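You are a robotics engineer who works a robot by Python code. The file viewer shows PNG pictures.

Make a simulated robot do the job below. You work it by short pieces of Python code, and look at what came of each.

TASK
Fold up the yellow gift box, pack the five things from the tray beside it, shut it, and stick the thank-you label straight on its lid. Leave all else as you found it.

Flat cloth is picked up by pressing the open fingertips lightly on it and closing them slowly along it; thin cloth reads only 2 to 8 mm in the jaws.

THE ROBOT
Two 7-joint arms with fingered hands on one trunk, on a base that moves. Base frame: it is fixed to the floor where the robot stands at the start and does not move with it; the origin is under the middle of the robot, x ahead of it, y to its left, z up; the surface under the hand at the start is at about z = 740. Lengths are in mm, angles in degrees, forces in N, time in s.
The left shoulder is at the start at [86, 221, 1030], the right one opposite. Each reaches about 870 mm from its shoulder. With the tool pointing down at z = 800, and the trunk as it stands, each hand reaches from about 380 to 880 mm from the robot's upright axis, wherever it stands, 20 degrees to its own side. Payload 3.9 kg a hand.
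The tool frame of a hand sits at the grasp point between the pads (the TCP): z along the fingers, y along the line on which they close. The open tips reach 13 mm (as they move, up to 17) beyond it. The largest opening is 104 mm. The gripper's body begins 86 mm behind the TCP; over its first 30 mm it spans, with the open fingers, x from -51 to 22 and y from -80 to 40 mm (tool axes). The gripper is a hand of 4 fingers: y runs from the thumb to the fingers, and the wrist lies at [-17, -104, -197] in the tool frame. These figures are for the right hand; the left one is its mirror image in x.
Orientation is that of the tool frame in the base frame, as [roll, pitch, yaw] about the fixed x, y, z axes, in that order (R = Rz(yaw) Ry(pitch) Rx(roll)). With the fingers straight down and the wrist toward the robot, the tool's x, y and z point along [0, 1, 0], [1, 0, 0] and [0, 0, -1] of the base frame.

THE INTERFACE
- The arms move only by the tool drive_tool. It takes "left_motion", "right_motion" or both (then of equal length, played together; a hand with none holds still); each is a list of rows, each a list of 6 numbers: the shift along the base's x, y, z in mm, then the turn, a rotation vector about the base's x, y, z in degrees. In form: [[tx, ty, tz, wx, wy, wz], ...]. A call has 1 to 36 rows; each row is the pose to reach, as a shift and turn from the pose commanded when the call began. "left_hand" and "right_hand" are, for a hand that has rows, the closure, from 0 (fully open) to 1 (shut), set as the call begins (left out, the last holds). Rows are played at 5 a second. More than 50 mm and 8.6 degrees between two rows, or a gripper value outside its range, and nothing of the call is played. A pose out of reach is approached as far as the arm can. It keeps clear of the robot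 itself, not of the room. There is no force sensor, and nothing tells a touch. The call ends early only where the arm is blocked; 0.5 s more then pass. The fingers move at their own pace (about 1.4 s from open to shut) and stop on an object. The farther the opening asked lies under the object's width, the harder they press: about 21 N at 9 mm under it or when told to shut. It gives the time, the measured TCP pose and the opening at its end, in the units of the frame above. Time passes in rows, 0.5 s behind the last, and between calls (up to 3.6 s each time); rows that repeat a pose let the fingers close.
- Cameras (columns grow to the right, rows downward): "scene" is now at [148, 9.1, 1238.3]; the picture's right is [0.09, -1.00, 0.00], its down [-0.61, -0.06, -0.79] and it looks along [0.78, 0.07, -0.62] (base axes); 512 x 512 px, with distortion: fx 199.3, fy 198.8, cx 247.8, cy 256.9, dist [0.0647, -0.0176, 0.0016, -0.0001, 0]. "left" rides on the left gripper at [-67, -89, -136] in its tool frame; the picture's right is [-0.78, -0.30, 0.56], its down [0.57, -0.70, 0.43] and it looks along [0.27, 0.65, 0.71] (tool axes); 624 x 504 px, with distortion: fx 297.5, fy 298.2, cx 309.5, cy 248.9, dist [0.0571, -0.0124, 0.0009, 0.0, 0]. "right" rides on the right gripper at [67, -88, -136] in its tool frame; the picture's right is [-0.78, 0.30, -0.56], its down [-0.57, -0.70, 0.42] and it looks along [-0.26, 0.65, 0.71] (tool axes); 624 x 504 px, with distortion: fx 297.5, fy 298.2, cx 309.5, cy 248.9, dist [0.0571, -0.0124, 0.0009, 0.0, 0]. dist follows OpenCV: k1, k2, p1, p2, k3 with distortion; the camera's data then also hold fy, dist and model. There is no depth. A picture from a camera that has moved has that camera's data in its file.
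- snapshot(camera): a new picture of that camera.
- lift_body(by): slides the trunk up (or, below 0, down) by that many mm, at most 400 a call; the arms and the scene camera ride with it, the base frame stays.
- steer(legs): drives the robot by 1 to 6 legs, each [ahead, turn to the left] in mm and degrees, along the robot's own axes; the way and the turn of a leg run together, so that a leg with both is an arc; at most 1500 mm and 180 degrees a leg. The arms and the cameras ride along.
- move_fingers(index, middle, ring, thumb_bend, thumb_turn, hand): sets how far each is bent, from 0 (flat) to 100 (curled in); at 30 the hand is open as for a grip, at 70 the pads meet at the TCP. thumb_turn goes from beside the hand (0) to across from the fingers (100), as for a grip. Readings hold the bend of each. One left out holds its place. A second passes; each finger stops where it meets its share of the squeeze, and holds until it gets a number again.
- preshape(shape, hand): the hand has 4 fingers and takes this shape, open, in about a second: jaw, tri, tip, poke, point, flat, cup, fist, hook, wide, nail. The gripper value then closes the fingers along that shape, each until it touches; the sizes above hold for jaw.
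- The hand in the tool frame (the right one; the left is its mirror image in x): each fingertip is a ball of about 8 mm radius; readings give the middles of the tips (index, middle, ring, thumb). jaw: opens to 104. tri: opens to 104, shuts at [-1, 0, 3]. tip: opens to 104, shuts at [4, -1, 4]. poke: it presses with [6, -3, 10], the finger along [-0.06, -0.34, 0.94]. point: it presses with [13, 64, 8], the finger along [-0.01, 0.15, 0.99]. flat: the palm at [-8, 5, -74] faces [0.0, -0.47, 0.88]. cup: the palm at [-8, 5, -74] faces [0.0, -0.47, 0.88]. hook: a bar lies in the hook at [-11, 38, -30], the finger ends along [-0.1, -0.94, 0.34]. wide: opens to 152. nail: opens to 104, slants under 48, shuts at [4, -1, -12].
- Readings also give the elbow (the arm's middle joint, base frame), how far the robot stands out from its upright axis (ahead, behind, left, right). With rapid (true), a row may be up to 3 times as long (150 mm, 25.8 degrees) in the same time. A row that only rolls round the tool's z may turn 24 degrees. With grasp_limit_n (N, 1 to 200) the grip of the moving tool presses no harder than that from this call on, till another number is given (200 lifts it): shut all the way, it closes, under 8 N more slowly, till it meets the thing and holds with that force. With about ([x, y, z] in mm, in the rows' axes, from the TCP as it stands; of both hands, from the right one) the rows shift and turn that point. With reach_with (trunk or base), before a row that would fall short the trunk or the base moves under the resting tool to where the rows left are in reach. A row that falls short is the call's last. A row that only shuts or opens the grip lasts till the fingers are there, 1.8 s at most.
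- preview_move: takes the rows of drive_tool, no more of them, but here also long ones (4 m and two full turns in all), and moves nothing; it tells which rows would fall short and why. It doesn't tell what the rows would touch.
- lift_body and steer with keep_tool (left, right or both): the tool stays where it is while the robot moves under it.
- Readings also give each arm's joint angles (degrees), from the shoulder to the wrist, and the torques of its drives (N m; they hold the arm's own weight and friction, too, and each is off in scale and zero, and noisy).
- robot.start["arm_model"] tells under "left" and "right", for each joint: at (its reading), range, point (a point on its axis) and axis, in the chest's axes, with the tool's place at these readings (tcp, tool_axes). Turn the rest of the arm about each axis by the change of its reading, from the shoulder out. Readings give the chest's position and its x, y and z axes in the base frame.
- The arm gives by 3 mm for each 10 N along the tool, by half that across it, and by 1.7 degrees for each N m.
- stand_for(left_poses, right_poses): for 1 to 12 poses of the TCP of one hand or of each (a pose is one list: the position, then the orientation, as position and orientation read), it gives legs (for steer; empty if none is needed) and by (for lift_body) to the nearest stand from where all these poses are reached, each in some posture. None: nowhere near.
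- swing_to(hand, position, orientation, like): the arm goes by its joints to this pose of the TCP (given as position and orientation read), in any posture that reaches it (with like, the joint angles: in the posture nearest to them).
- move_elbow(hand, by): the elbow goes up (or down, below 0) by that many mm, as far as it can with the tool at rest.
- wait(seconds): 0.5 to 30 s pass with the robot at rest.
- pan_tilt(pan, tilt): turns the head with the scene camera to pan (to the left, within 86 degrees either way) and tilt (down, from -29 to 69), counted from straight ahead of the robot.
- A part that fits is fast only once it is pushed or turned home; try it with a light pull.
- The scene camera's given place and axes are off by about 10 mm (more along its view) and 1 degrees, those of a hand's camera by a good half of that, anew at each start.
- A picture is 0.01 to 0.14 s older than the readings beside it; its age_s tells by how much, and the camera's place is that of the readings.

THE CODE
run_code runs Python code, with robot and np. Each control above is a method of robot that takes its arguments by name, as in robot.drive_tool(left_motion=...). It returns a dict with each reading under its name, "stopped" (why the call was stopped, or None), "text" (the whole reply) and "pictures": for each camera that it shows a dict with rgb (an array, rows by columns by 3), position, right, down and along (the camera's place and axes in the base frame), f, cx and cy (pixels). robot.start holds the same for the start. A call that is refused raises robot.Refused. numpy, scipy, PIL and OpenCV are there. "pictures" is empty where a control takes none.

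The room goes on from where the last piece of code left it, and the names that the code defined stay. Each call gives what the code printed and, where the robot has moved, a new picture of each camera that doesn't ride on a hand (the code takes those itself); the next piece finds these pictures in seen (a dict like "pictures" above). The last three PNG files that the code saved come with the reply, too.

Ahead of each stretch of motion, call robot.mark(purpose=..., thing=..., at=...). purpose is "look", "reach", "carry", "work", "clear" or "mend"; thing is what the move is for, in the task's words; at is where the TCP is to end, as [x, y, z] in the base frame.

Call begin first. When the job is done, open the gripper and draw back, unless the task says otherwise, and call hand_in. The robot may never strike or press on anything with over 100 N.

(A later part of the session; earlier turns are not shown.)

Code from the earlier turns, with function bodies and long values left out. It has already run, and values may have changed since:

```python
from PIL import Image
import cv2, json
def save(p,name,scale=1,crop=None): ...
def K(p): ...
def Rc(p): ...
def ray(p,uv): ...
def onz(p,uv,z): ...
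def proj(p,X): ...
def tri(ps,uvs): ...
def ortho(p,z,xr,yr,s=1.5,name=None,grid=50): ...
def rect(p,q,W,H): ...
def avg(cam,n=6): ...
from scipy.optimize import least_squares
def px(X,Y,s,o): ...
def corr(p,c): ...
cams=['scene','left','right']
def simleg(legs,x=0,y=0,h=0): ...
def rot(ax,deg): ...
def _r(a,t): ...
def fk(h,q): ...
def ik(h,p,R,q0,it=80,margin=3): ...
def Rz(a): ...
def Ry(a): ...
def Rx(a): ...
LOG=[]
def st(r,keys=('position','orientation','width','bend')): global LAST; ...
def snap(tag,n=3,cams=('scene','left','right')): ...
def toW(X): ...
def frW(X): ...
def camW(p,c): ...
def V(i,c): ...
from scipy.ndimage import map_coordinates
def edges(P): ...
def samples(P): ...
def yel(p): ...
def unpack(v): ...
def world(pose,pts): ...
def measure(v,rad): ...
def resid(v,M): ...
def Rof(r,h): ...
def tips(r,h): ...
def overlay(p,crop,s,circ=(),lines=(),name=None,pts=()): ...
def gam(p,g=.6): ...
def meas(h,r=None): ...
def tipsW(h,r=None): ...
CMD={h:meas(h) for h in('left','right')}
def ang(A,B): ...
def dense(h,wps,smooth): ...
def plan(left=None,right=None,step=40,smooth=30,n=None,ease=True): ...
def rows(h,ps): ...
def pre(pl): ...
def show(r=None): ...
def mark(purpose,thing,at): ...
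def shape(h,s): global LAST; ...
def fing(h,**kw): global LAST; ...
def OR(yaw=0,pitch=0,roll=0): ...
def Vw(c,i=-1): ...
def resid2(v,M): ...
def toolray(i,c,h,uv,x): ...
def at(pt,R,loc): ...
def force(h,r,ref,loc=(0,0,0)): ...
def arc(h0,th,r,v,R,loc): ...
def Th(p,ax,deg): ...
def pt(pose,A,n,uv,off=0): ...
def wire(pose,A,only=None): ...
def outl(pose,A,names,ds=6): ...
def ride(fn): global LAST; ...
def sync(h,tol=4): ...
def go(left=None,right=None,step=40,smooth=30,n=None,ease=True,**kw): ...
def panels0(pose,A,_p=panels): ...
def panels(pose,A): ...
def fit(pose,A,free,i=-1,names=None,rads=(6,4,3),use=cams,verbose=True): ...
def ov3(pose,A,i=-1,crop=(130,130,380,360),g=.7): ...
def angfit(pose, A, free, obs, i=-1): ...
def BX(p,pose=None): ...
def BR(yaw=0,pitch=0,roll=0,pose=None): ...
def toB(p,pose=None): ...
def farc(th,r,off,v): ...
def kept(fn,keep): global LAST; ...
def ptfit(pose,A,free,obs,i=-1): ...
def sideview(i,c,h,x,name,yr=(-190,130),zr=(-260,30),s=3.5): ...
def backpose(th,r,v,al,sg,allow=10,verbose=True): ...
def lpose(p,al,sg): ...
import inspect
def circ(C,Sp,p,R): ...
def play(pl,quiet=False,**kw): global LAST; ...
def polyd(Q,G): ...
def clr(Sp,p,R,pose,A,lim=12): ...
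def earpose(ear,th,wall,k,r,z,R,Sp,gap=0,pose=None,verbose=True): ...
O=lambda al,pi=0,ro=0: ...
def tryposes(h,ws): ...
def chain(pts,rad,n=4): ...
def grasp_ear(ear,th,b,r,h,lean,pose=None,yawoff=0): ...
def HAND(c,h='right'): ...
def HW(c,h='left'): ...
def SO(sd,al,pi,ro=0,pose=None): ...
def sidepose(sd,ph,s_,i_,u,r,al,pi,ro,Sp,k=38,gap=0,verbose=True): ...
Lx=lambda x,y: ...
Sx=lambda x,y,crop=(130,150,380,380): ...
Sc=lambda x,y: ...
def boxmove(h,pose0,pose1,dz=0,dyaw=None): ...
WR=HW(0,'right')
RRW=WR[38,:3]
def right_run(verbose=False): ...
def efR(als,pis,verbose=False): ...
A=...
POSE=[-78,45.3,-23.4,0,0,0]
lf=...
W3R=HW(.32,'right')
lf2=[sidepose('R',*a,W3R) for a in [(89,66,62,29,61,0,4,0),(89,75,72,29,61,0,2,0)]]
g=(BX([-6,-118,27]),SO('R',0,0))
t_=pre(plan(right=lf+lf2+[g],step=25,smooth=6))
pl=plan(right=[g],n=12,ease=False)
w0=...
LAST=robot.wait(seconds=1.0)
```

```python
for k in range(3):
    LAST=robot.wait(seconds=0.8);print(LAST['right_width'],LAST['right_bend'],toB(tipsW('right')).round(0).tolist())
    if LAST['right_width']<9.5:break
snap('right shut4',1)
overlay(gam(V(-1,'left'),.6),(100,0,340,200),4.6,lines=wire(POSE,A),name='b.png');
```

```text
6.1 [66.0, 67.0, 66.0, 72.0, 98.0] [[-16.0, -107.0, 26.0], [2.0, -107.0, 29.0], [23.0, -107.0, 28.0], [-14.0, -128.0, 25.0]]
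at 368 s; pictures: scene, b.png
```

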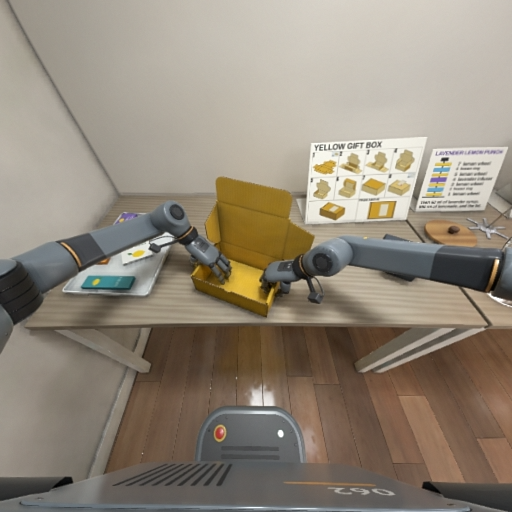

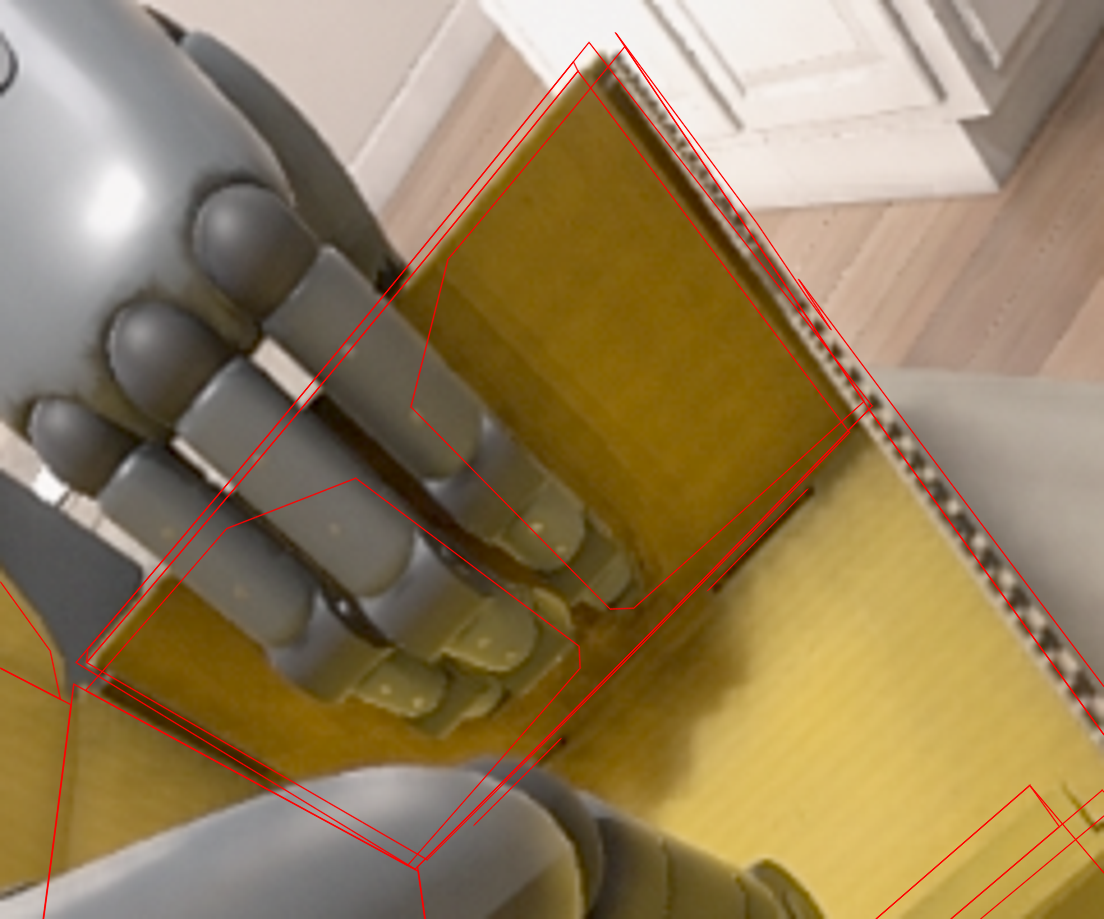

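```python
g2=(BX([-6,-119,22.5]),g[1])
mark('work','tabs of the right wall into their slots',g2[0])
go(right=[g2],n=2)
snap('right pressed',2)
for i,L in enumerate(LOG):
    o=[]
    for c in cams:
        C=V(i,c);uv=proj(C,[[-100,340,0],[-100,560,0],[260,340,0],[260,560,0],[80,450,0]]);H,W_=C['rgb'].shape[:2]
        ins=((uv[:,0]>0)&(uv[:,0]<W_)&(uv[:,1]>0)&(uv[:,1]<H)).sum()
        if ins>=3 and c!='scene':o.append((c,int(ins),np.array(C['position']).round().tolist()))
    if o:print(i,L['tag'],o)
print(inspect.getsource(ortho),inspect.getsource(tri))
```

```text
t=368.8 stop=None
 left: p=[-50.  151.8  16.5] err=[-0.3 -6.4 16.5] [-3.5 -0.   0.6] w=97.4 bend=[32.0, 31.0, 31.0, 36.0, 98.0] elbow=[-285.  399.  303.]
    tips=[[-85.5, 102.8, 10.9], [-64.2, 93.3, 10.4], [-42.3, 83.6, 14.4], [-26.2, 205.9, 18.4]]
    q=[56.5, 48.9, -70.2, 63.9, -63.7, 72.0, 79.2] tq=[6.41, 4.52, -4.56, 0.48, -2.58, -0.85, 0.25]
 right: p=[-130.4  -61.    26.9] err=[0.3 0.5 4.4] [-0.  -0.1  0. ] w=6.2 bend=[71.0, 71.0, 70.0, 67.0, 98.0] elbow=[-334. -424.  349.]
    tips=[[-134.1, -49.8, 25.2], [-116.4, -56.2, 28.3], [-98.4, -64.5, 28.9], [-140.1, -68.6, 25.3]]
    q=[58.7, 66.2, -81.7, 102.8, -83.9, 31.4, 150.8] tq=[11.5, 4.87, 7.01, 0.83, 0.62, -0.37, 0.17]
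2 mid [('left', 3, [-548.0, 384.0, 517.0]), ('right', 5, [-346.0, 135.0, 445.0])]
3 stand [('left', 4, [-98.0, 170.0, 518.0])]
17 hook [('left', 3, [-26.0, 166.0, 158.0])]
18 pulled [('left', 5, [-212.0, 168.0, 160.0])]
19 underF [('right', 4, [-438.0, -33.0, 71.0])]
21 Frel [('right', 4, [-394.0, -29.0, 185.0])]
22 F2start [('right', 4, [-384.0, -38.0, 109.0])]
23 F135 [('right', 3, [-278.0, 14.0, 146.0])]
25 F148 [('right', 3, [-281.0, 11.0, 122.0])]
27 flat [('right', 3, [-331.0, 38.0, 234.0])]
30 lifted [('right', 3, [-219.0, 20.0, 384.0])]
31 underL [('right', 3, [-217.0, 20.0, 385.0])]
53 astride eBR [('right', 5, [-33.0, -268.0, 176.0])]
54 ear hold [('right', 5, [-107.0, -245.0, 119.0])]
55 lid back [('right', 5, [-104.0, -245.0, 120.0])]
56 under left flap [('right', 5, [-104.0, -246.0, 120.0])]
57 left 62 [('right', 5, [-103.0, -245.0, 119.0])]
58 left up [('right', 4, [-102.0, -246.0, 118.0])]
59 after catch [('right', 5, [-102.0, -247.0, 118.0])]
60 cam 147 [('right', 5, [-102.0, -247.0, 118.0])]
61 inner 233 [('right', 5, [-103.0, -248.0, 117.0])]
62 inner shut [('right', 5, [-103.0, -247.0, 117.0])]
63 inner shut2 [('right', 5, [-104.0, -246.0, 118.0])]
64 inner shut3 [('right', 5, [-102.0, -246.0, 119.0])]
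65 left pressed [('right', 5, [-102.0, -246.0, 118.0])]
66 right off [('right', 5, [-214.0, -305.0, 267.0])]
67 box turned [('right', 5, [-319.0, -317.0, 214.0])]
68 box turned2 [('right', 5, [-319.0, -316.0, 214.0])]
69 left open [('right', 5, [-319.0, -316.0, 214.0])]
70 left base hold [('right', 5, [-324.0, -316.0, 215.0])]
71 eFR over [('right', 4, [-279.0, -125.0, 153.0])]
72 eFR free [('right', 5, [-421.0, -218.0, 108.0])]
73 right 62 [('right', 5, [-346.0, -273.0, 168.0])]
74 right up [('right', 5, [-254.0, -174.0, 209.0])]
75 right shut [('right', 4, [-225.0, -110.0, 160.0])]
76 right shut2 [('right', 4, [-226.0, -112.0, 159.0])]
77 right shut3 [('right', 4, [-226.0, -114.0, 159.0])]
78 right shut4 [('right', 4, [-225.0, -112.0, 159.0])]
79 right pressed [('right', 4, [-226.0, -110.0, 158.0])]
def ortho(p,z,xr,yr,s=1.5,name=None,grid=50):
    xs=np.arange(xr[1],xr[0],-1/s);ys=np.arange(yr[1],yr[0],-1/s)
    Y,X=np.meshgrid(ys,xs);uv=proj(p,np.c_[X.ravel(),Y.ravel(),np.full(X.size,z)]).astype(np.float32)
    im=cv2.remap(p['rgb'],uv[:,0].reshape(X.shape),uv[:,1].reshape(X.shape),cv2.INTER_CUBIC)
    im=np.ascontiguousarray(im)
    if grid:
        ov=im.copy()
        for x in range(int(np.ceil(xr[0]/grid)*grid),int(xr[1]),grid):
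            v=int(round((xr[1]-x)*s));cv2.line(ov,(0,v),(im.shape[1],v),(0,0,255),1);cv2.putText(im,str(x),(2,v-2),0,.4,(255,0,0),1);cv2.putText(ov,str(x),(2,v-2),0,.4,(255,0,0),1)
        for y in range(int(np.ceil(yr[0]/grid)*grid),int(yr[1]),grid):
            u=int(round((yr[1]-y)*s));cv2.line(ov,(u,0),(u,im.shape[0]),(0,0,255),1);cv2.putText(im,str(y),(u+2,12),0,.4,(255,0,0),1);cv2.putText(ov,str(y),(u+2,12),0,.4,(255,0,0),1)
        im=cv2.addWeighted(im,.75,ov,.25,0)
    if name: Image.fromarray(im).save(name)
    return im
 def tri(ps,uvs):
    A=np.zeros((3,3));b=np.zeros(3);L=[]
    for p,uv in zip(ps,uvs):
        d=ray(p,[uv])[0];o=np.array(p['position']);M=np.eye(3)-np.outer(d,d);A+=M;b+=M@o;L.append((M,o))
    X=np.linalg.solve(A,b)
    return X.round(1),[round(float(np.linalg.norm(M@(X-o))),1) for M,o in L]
at 370 s; pictures: scene
```

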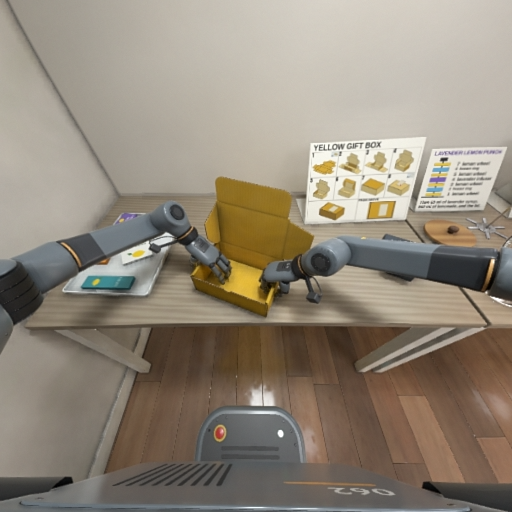

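```python
iu=[i for i,L in enumerate(LOG) if L['tag']=='under left flap'][0]
views=[(iu,'scene'),(3,'left'),(3,'scene'),(30,'right'),(2,'right'),(2,'left')]
ims=[ortho(gam(V(i,c),.9),20,(-150,300),(290,650),1.5) for i,c in views]
Image.fromarray(np.hstack(ims[:3])).save('a.png');Image.fromarray(np.hstack(ims[3:])).save('b.png')
overlay(gam(V(18,'left'),.8),(0,0,624,504),1.8,name='c.png');
print([np.array(V(i,c)['position']).round() for i,c in views])
```

```text
[array([-446.,   13.,  572.]), array([-98., 170., 518.]), array([-408.,   12.,  568.]), array([-219.,   20.,  384.]), array([-346.,  135.,  445.]), array([-548.,  384.,  517.])]
at 370 s; pictures: a.png, b.png, c.png
```

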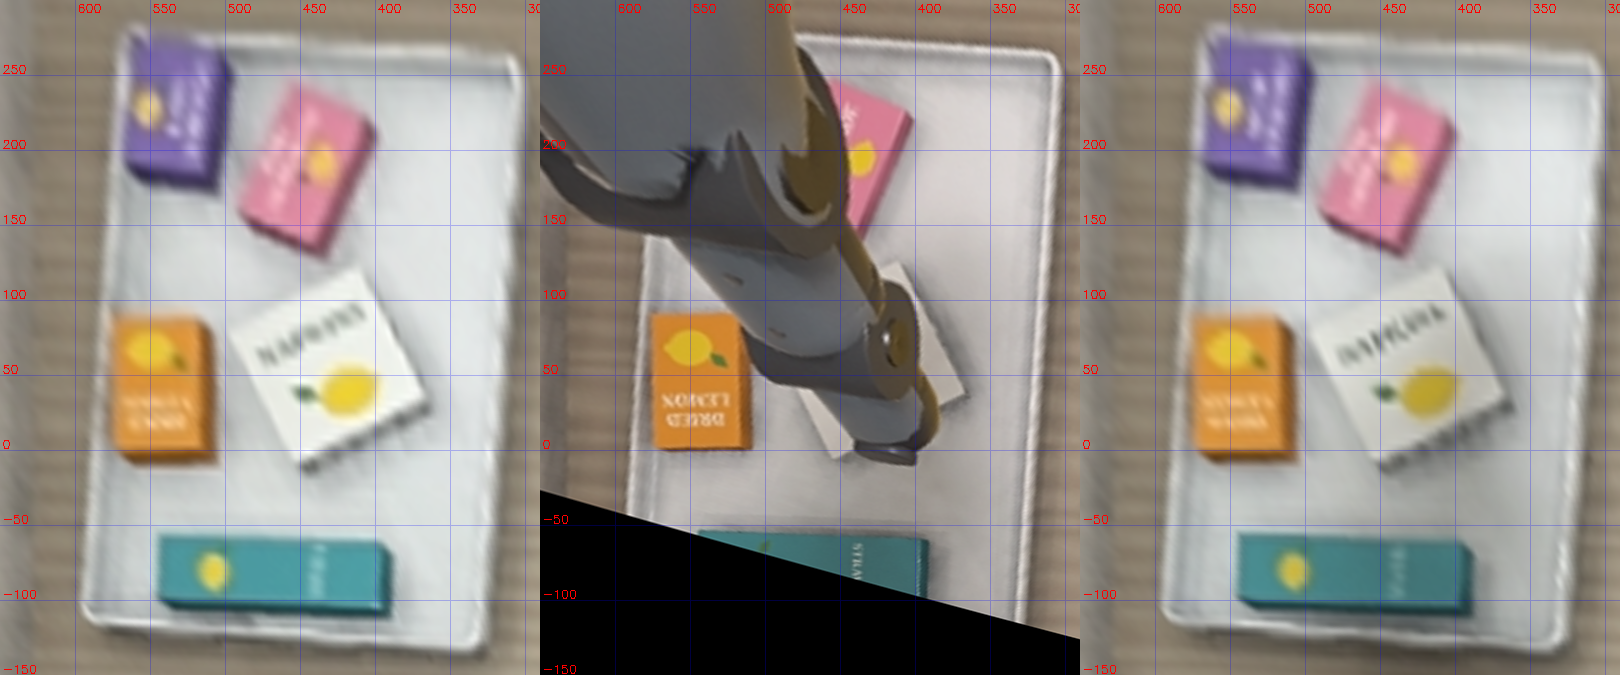

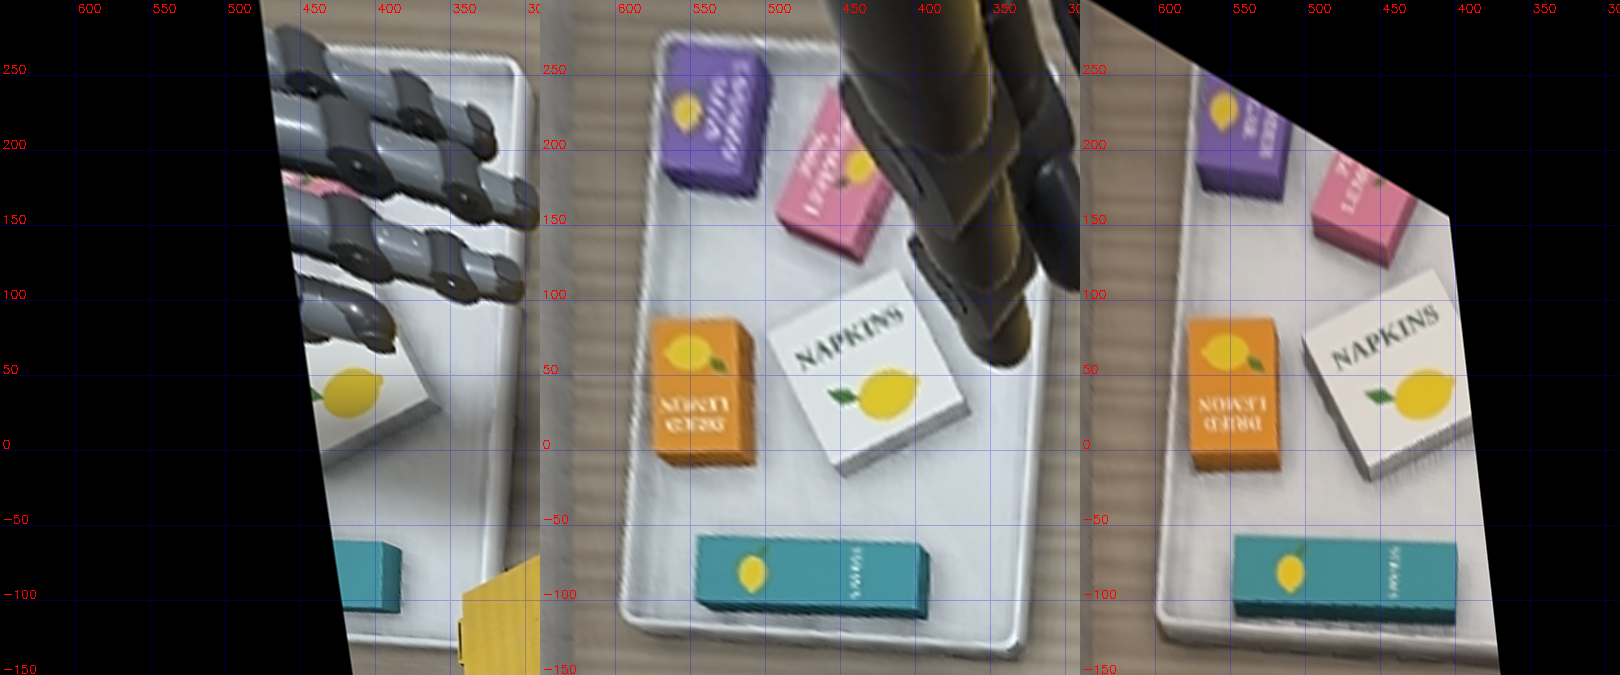

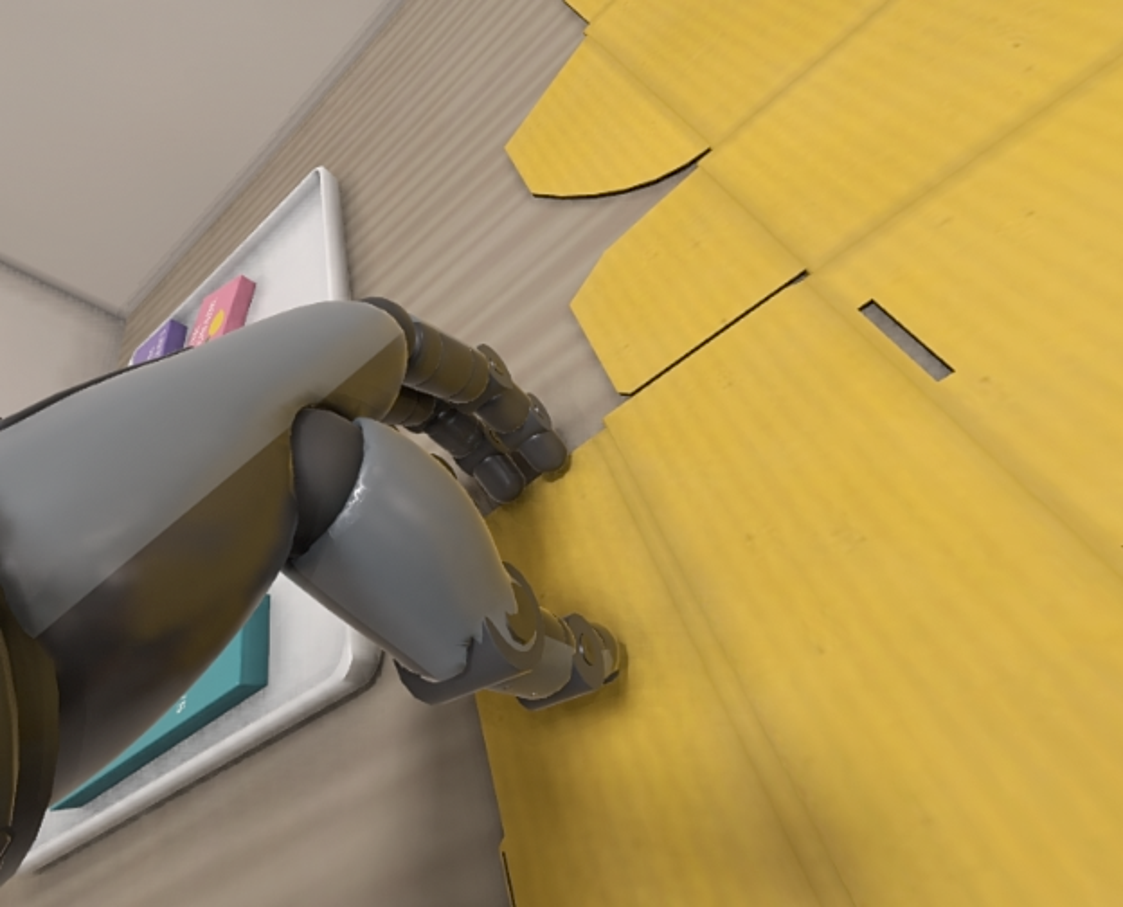

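```python
PK={'straws':[-80.5,472,-1.5,43,148,14],'orange':[44,547,0,86,57,15],'napkins':[56,434,27,95,95,14],'pink':[193,450,-25,90,57,14],'purple':[225,537,-8,80,55,21]}
ZF=3.0
def cub(x,z0=None):
    z0=ZF if z0 is None else z0
    c=np.array([[a*x[3]/2,b*x[4]/2,z] for z in(z0,z0+x[5]) for a,b in((-1,-1),(1,-1),(1,1),(-1,1))]);return c@Rz(x[2]).T+[x[0],x[1],0]
def cubl(x,z0=None):
    c=cub(x,z0);return [c[[4,5,6,7,4]],c[[0,1,2,3,0]]]+[c[[i,i+4]] for i in range(4)]
def sat(C):
    im=C['rgb'].astype(float);return (im.max(2)-im.min(2))/(im.max(2)+15)*100
VW=[(iu,'scene'),(3,'scene'),(3,'left'),(2,'right'),(2,'left'),(18,'left'),(30,'right'),(70,'right'),(74,'right')]
SAT={v_:sat(V(*v_)) for v_ in VW}
def fitpack(x,z0=None,free_z=False,views=VW):
    x=np.r_[x,ZF if z0 is None else z0].astype(float)
    for rad in(4,3,2.5):
        Ms=[]
        for v_ in views:
            C=V(*v_);c=cub(x[:6],x[6]);uv=proj(C,c)
            if (uv<-500).any():continue
            hull=cv2.convexHull(uv.astype(np.float32),returnPoints=False).ravel();cen=uv.mean(0);H,W_=SAT[v_].shape
            for a,b in zip(hull,np.roll(hull,-1)):
                L=np.linalg.norm(uv[a]-uv[b])
                if L<6:continue
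                n=np.array([uv[b,1]-uv[a,1],uv[a,0]-uv[b,0]])/L;n*=np.sign(n@(uv[a]-cen))
                for t_ in np.linspace(.15,.85,int(min(10,L/3))+1):
                    q=proj(C,c[a]*(1-t_)+c[b]*t_)[0]
                    if not(rad+1<q[0]<W_-rad-1 and rad+1<q[1]<H-rad-1):continue
                    ss=np.arange(-rad,rad+.01,.25);xy=q+ss[:,None]*n;y=map_coordinates(SAT[v_],[xy[:,1],xy[:,0]],order=1);g_=map_coordinates(C['rgb'].min(2).astype(float),[xy[:,1],xy[:,0]],order=1)
                    hi,lo=y[:2].mean(),y[-2:].mean()
                    if hi<28 or lo>14 or g_[-2:].mean()<110:continue
                    th=(g_[:3].min()+g_[-2:].mean())/2;z=np.where((g_[:-1]<th)&(g_[1:]>=th))[0]
                    if len(z)!=1:continue
                    z=z[0];Ms.append((C,a,b,t_,q+n*(ss[z]+.25*(th-g_[z])/(g_[z+1]-g_[z])),n))
        x0=x.copy()
        def f(y):
            c=cub(y[:6],y[6]);return np.r_[[(proj(C,c[a]*(1-t_)+c[b]*t_)[0]-q)@n for C,a,b,t_,q,n in Ms],(y[6]-ZF)*(.2 if free_z else 10),(y[:6]-x0[:6])/20]
        s_=least_squares(f,x,loss='soft_l1',f_scale=.5,max_nfev=12);x=s_.x
    print(x.round(1),len(Ms),np.median(np.abs(s_.fun)).round(2));return x
for k_ in('straws','orange','pink','purple'):
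    print(k_,end=' ');x=fitpack(PK[k_],free_z=True)
    PK[k_+'_z']=x
```

```text
straws [-78.3 474.3  -2.4  45.1 150.   12.8   3.9] 217 0.15
orange [ 47.7 552.6   1.6  91.4  64.3  10.1   4.7] 221 0.2
pink [196.8 453.5 -23.5  96.5  57.6  10.7   3.8] 120 0.15
purple [234.2 541.1  -8.6  86.5  56.2  16.2   3.8] 59 0.1
at 370 s; pictures: none, as the robot has not moved
```

```python
def packlines(d=None):
    L=[]
    for k_ in('straws','orange','pink','purple'):x=PK[k_+'_z'];L+=cubl(x[:6],x[6])
    return L+cubl(PK['napkins'])
def autocrop(C,X,m=12):
    uv=proj(C,X);H,W_=C['rgb'].shape[:2];return (int(max(0,uv[:,0].min()-m)),int(max(0,uv[:,1].min()-m)),int(min(W_,uv[:,0].max()+m)),int(min(H,uv[:,1].max()+m)))
def tile(items,name,size=520,cols=3):
    ims=[]
    for C,cr,L in items:
        im=overlay(C,cr,size/max(cr[2]-cr[0],cr[3]-cr[1]),lines=L);o=np.zeros((size,size,3),np.uint8);o[:im.shape[0],:im.shape[1]]=im[:size,:size];ims.append(o)
    while len(ims)%cols:ims.append(np.zeros_like(ims[0]))
    Image.fromarray(np.vstack([np.hstack(ims[i:i+cols]) for i in range(0,len(ims),cols)])).save(name)
L=packlines()
tile([(gam(V(18,'left'),.8),(65,140,155,230),L),(gam(V(18,'left'),.8),(90,320,170,400),L),(V(3,'left'),autocrop(V(3,'left'),cub(PK['orange'])),L),
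(V(2,'right'),autocrop(V(2,'right'),np.r_[cub(PK['pink']),cub(PK['purple'])],5),L),(V(2,'right'),autocrop(V(2,'right'),np.r_[cub(PK['orange']),cub(PK['napkins'])],5),L),(V(2,'left'),autocrop(V(2,'left'),np.r_[cub(PK['orange']),cub(PK['napkins'])],5),L)],'a.png')
```

```text
at 370 s; pictures: a.png
```

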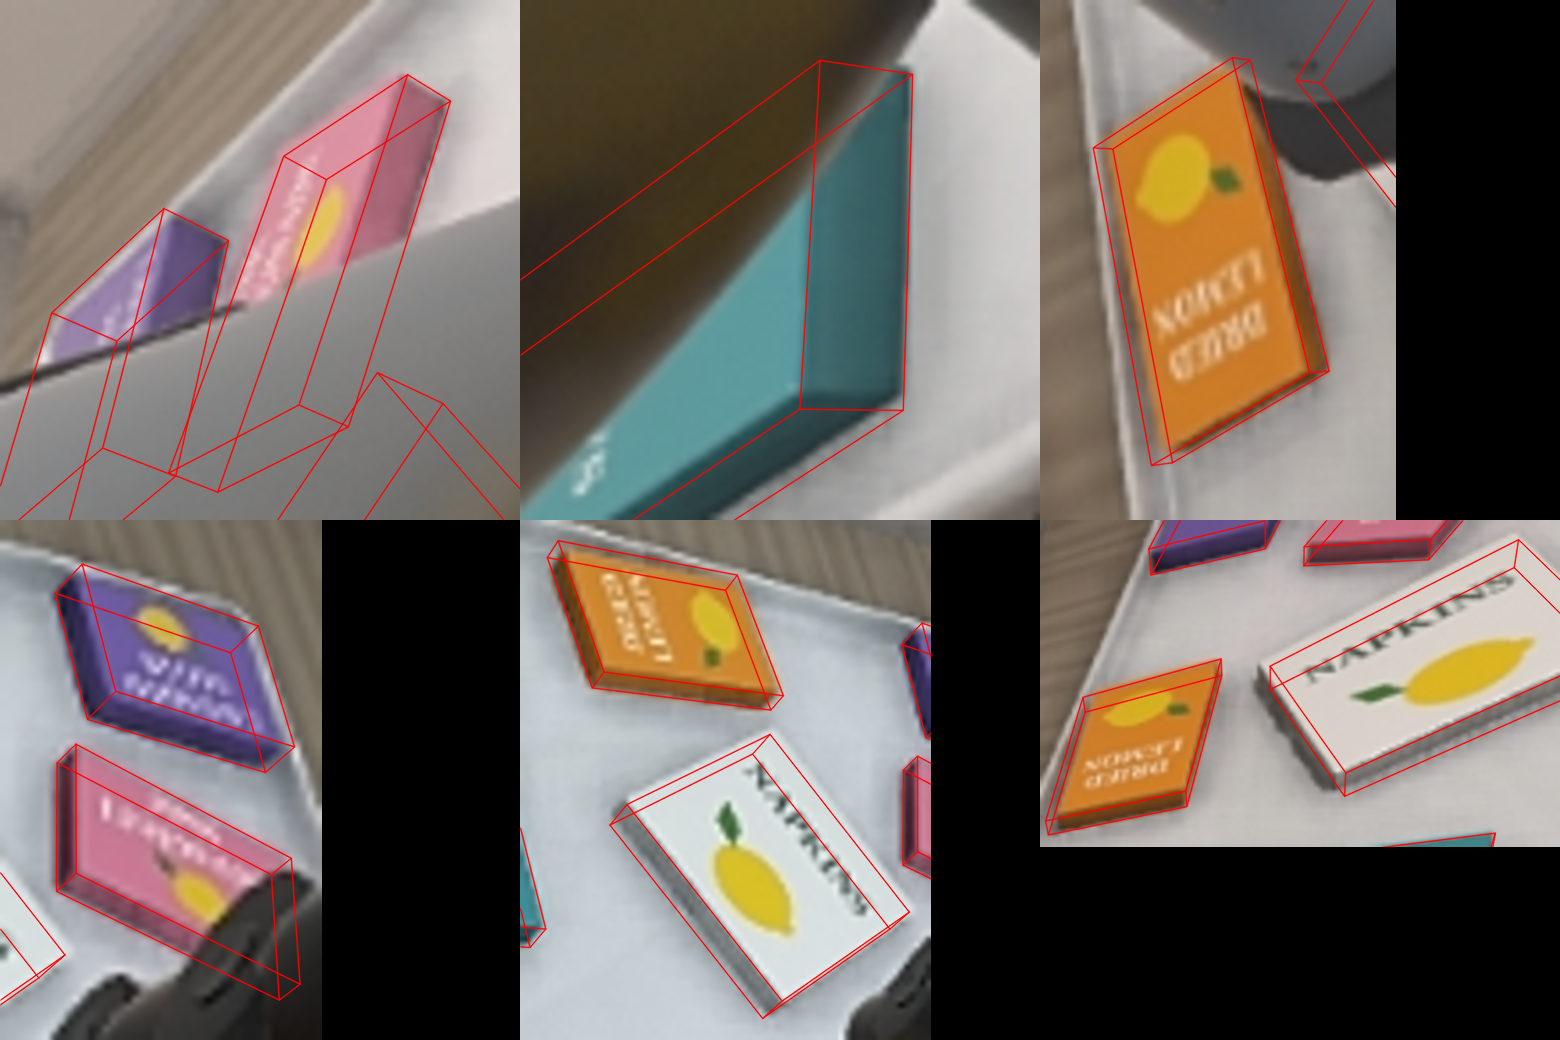

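```python
A.update(B=87,F=87,L=-1,wR=0,wL=92)
def wingpose(w,L,k,l,s_,al,pi,gap=0,Sp=None,verbose=True):
    Sp=WR if Sp is None else Sp;a={**A,'wR':w,'L':L};R=SO('R',al,pi)
    c=pt(POSE,a,'wR',(160+s_,-(109.5+l)),-9.7);N=-panels(POSE,a)[0]['wR'][:3,2];p=c-R@Sp[k,:3]
    for _ in range(3):p=p-N*clr(Sp[:39],p,R,POSE,a,lim=60)['wR'][1]
    p=p+N*gap
    if verbose:print((w,L),toB(p+R@Sp[k,:3]).round(),clr(Sp,p,R,POSE,a))
    return p,R
wg=[wingpose(*a) for a in[(0,-1,12,52,58,8,10,8),(25,4,12,52,56,6,10),(55,4,12,56,56,2,10),(80,2,25,48,54,0,10),(98,-2,25,58,54,-3,10),(120,-12,38,50,52,-6,10),(138,-20,38,50,52,-8,10),(152,-25,38,50,52,-10,10)]]
ap=[(BX([-6,-122,75]),SO('R',0,0)),(BX([0,-150,115]),SO('R',0,4)),at(BX([45,-170,135]),SO('R',4,10),RRW),at(BX([95,-212,138]),SO('R',8,10),RRW),at(BX([156,-205,138]),SO('R',8,10),RRW)]
pl=plan(right=ap+wg[:1],step=36,smooth=14)
for i,ps in enumerate(pl['right']):print(toB(ps[0]+ps[1]@RRW).round(),clr(WR,*ps,POSE,A))
print(pre(plan(right=ap+wg,step=36,smooth=10)).split('\n')[0][:200])
```

```text
(0, -1) [ 105. -161.  139.] {'wR': (12, 8.0)}
(25, 4) [  70. -161.  138.] {'wR': (12, -0.0)}
(55, 4) [  42. -150.  137.] {'wR': (12, -0.0)}
(80, 2) [  39. -127.  137.] {'wR': (25, -0.0)}
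(98, -2) [  30. -111.  141.] {'wR': (38, -0.0)}
(120, -12) [ 51. -93. 145.] {'wR': (38, -0.0)}
(138, -20) [ 67. -79. 146.] {'wR': (38, 0.0)}
(152, -25) [ 80. -70. 143.] {'wR': (38, -0.0)}
[ 32. -34.  56.] {}
[ 32. -35.  82.] {}
[ 34. -48. 112.] {}
[ 38. -68. 138.] {}
[ 40. -98. 138.] {}
[  42. -129.  137.] {}
[  44. -160.  135.] {}
[  60. -182.  136.] {}
[  81. -201.  137.] {}
[ 107. -211.  138.] {}
[ 138. -207.  138.] {}
[ 156. -192.  139.] {}
[ 157. -166.  141.] {'wR': (12, 7.7)}
[ 158. -152.  143.] {'wR': (12, 8.0)}
every row is in reach
at 370 s; pictures: scene
```

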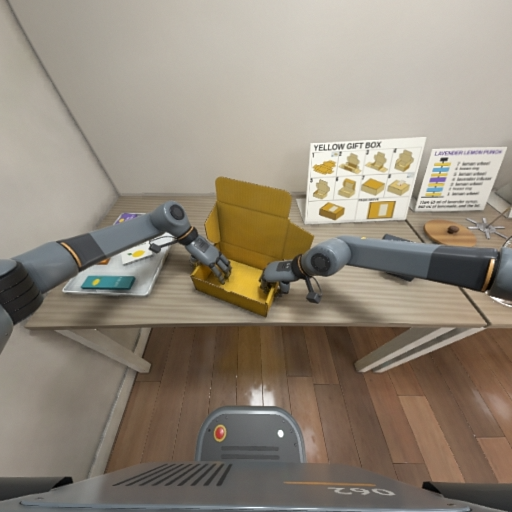

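```python
print(POSE, A)
print(CMD)
for p,R in ap: print('ap',np.round(toB(p),1) if True else p)
for p,R in wg: print('wg',np.round(toB(p),1))
```

```text
[-78, 45.3, -23.4, 0, 0, 0] {'F': 87, 'B': 87, 'L': -1, 'wL': 92, 'eBL': 90, 'T': 0, 'eFL': 90, 'eBR': 90, 'oL': 90, 'sL': 90, 'iL': 90, 'wR': 0, 'eFR': 90, 'oR': 90, 'sR': 90, 'iR': 90}
{'left': (array([-49.67415936, 158.21523412,  -0.        ]), array([[ 0.90552373, -0.42197129,  0.04435097],
       [-0.42429562, -0.90056318,  0.094653  ],
       [ 0.        , -0.10452846, -0.9945219 ]])), 'right': (array([-130.76712674,  -61.52991311,   22.5       ]), array([[-0.91775463,  0.39714789,  0.        ],
       [ 0.39714789,  0.91775463,  0.        ],
       [ 0.        ,  0.        , -1.        ]]))}
ap [  -6. -122.   75.]
ap [  -0. -150.  115.]
ap [  12.8 -253.9  101.8]
ap [  68.7 -298.   104.8]
ap [ 129.7 -291.   104.8]
wg [ 131.3 -237.8  109.4]
wg [  92.7 -237.9  108.6]
wg [  60.2 -228.1  108.1]
wg [  28.1 -210.7  108.4]
wg [  14.5 -194.1  112.5]
wg [   4.4 -170.   111.5]
wg [  17.6 -154.2  112.6]
wg [  28.3 -143.6  109.8]
at 370 s; pictures: none, as the robot has not moved
```

```python
snap('ctx2')
ov3(POSE,A)
```

```text
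at 370 s; pictures: a.png, b.png, c.png
```

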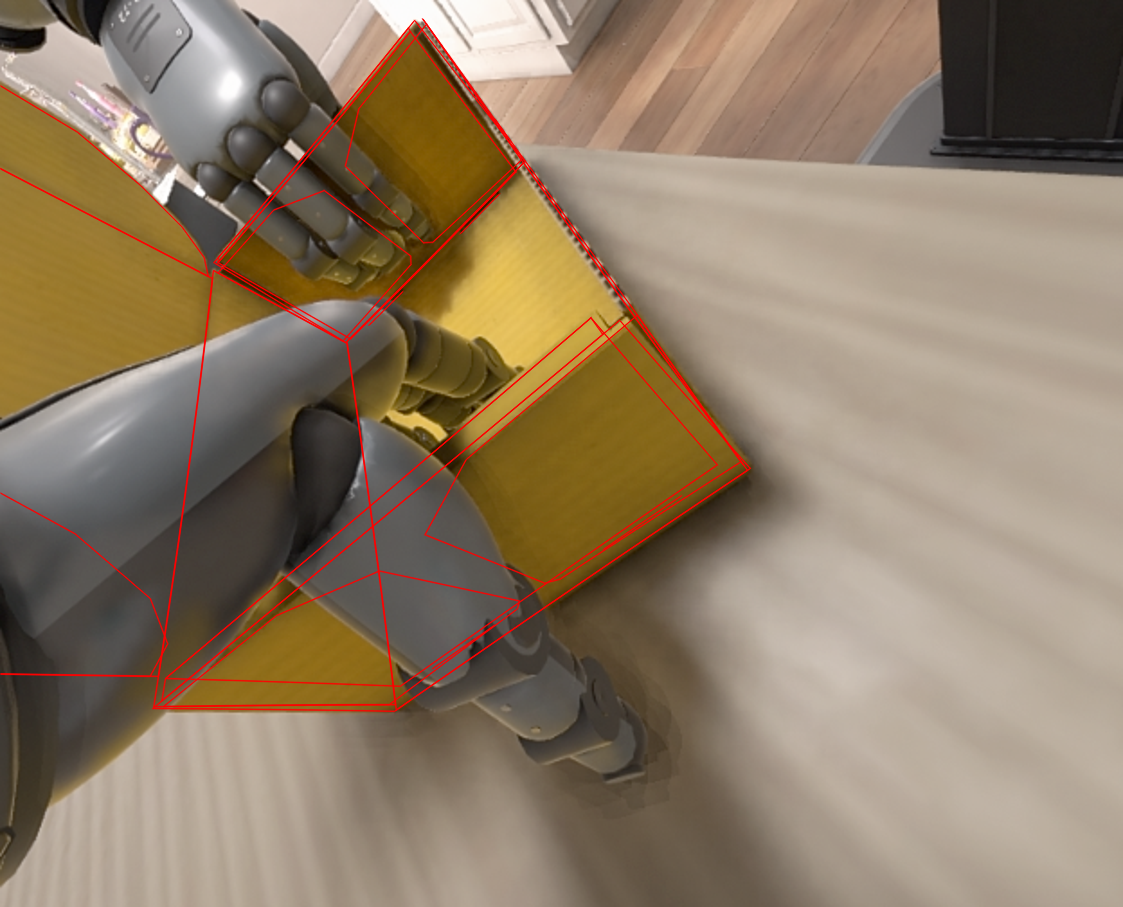

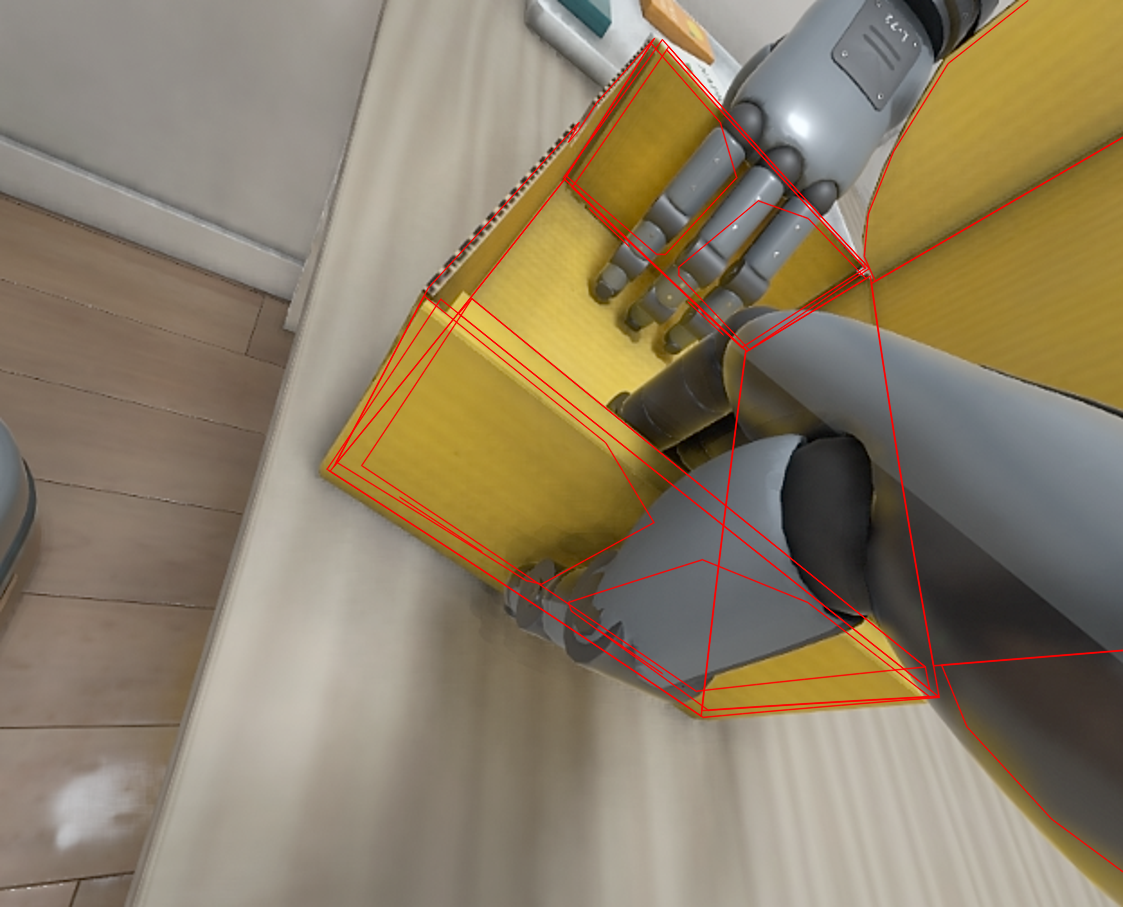

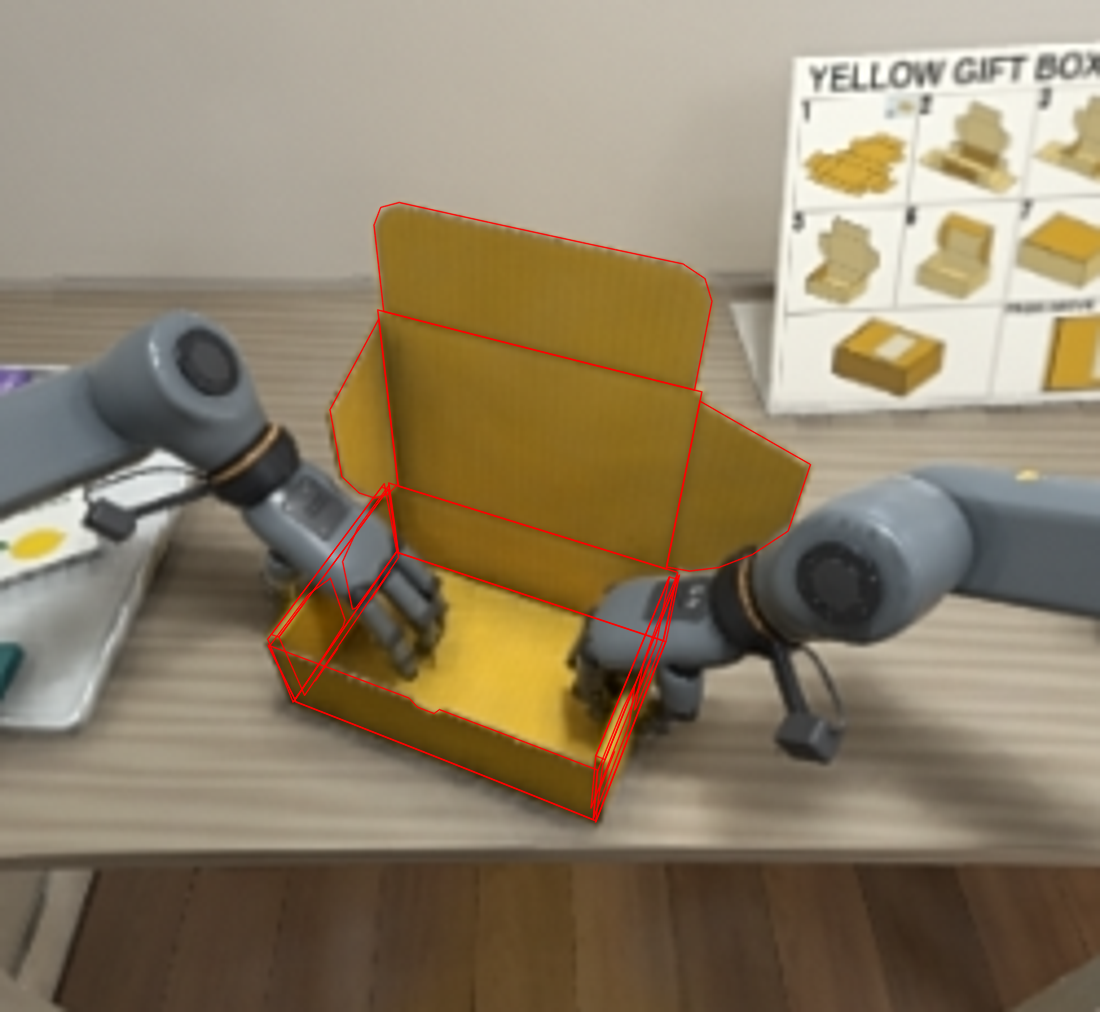

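```python
mark('clear','right wall of the gift box',ap[1][0])
r=robot.drive_tool(right_motion=[[0,0,0,0,0,0]],right_hand=0.15);LAST=r
print(r['stopped'],r['right_opening'] if 'right_opening' in r else [k for k in r])
snap('rel_r')
ov3(POSE,A)
show()
```

```text
None ['stopped', 'text', 'time_s', 'left_position', 'left_orientation', 'left_width', 'left_shape', 'left_bend', 'left_fingertips', 'left_joint angles', 'left_joint torques', 'left_elbow', 'right_position', 'right_orientation', 'right_width', 'right_shape', 'right_bend', 'right_fingertips', 'right_joint angles', 'right_joint torques', 'right_elbow', "right joints allow a turn about the tool's z of", 'trunk travel left (down, up)', 'robot x, y, heading', 'stands out', 'chest position', 'chest axes', 'head pan, tilt', 'pictures']
t=372.0 stop=None
 left: p=[-48.8 154.7  17.6] err=[ 0.8 -3.5 17.6] [-3.6  0.1  0.5] w=98.0 bend=[32.0, 30.0, 31.0, 36.0, 98.0] elbow=[-285.  399.  303.]
    tips=[[-84.4, 105.7, 12.1], [-64.1, 95.6, 10.9], [-41.3, 86.4, 15.5], [-24.9, 208.7, 19.4]]
    q=[56.5, 48.9, -70.2, 63.8, -63.6, 72.2, 79.1] tq=[7.06, 4.11, -4.26, 0.09, -2.56, -1.06, 0.2]
 right: p=[-130.5  -60.4   24.2] err=[0.2 1.1 1.7] [-0.2 -0.1 -0.1] w=131.7 bend=[23.0, 23.0, 21.0, 1.0, 97.0] elbow=[-333. -426.  351.]
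    tips=[[-115.0, 10.1, 29.7], [-92.5, 1.4, 27.4], [-69.5, -7.9, 32.2], [-159.2, -126.9, 29.2]]
    q=[58.6, 66.1, -81.9, 102.8, -84.5, 31.0, 151.4] tq=[12.78, 5.58, 9.11, 1.87, 0.98, -0.63, 0.08]
at 372 s; pictures: scene, a.png, b.png, c.png
```

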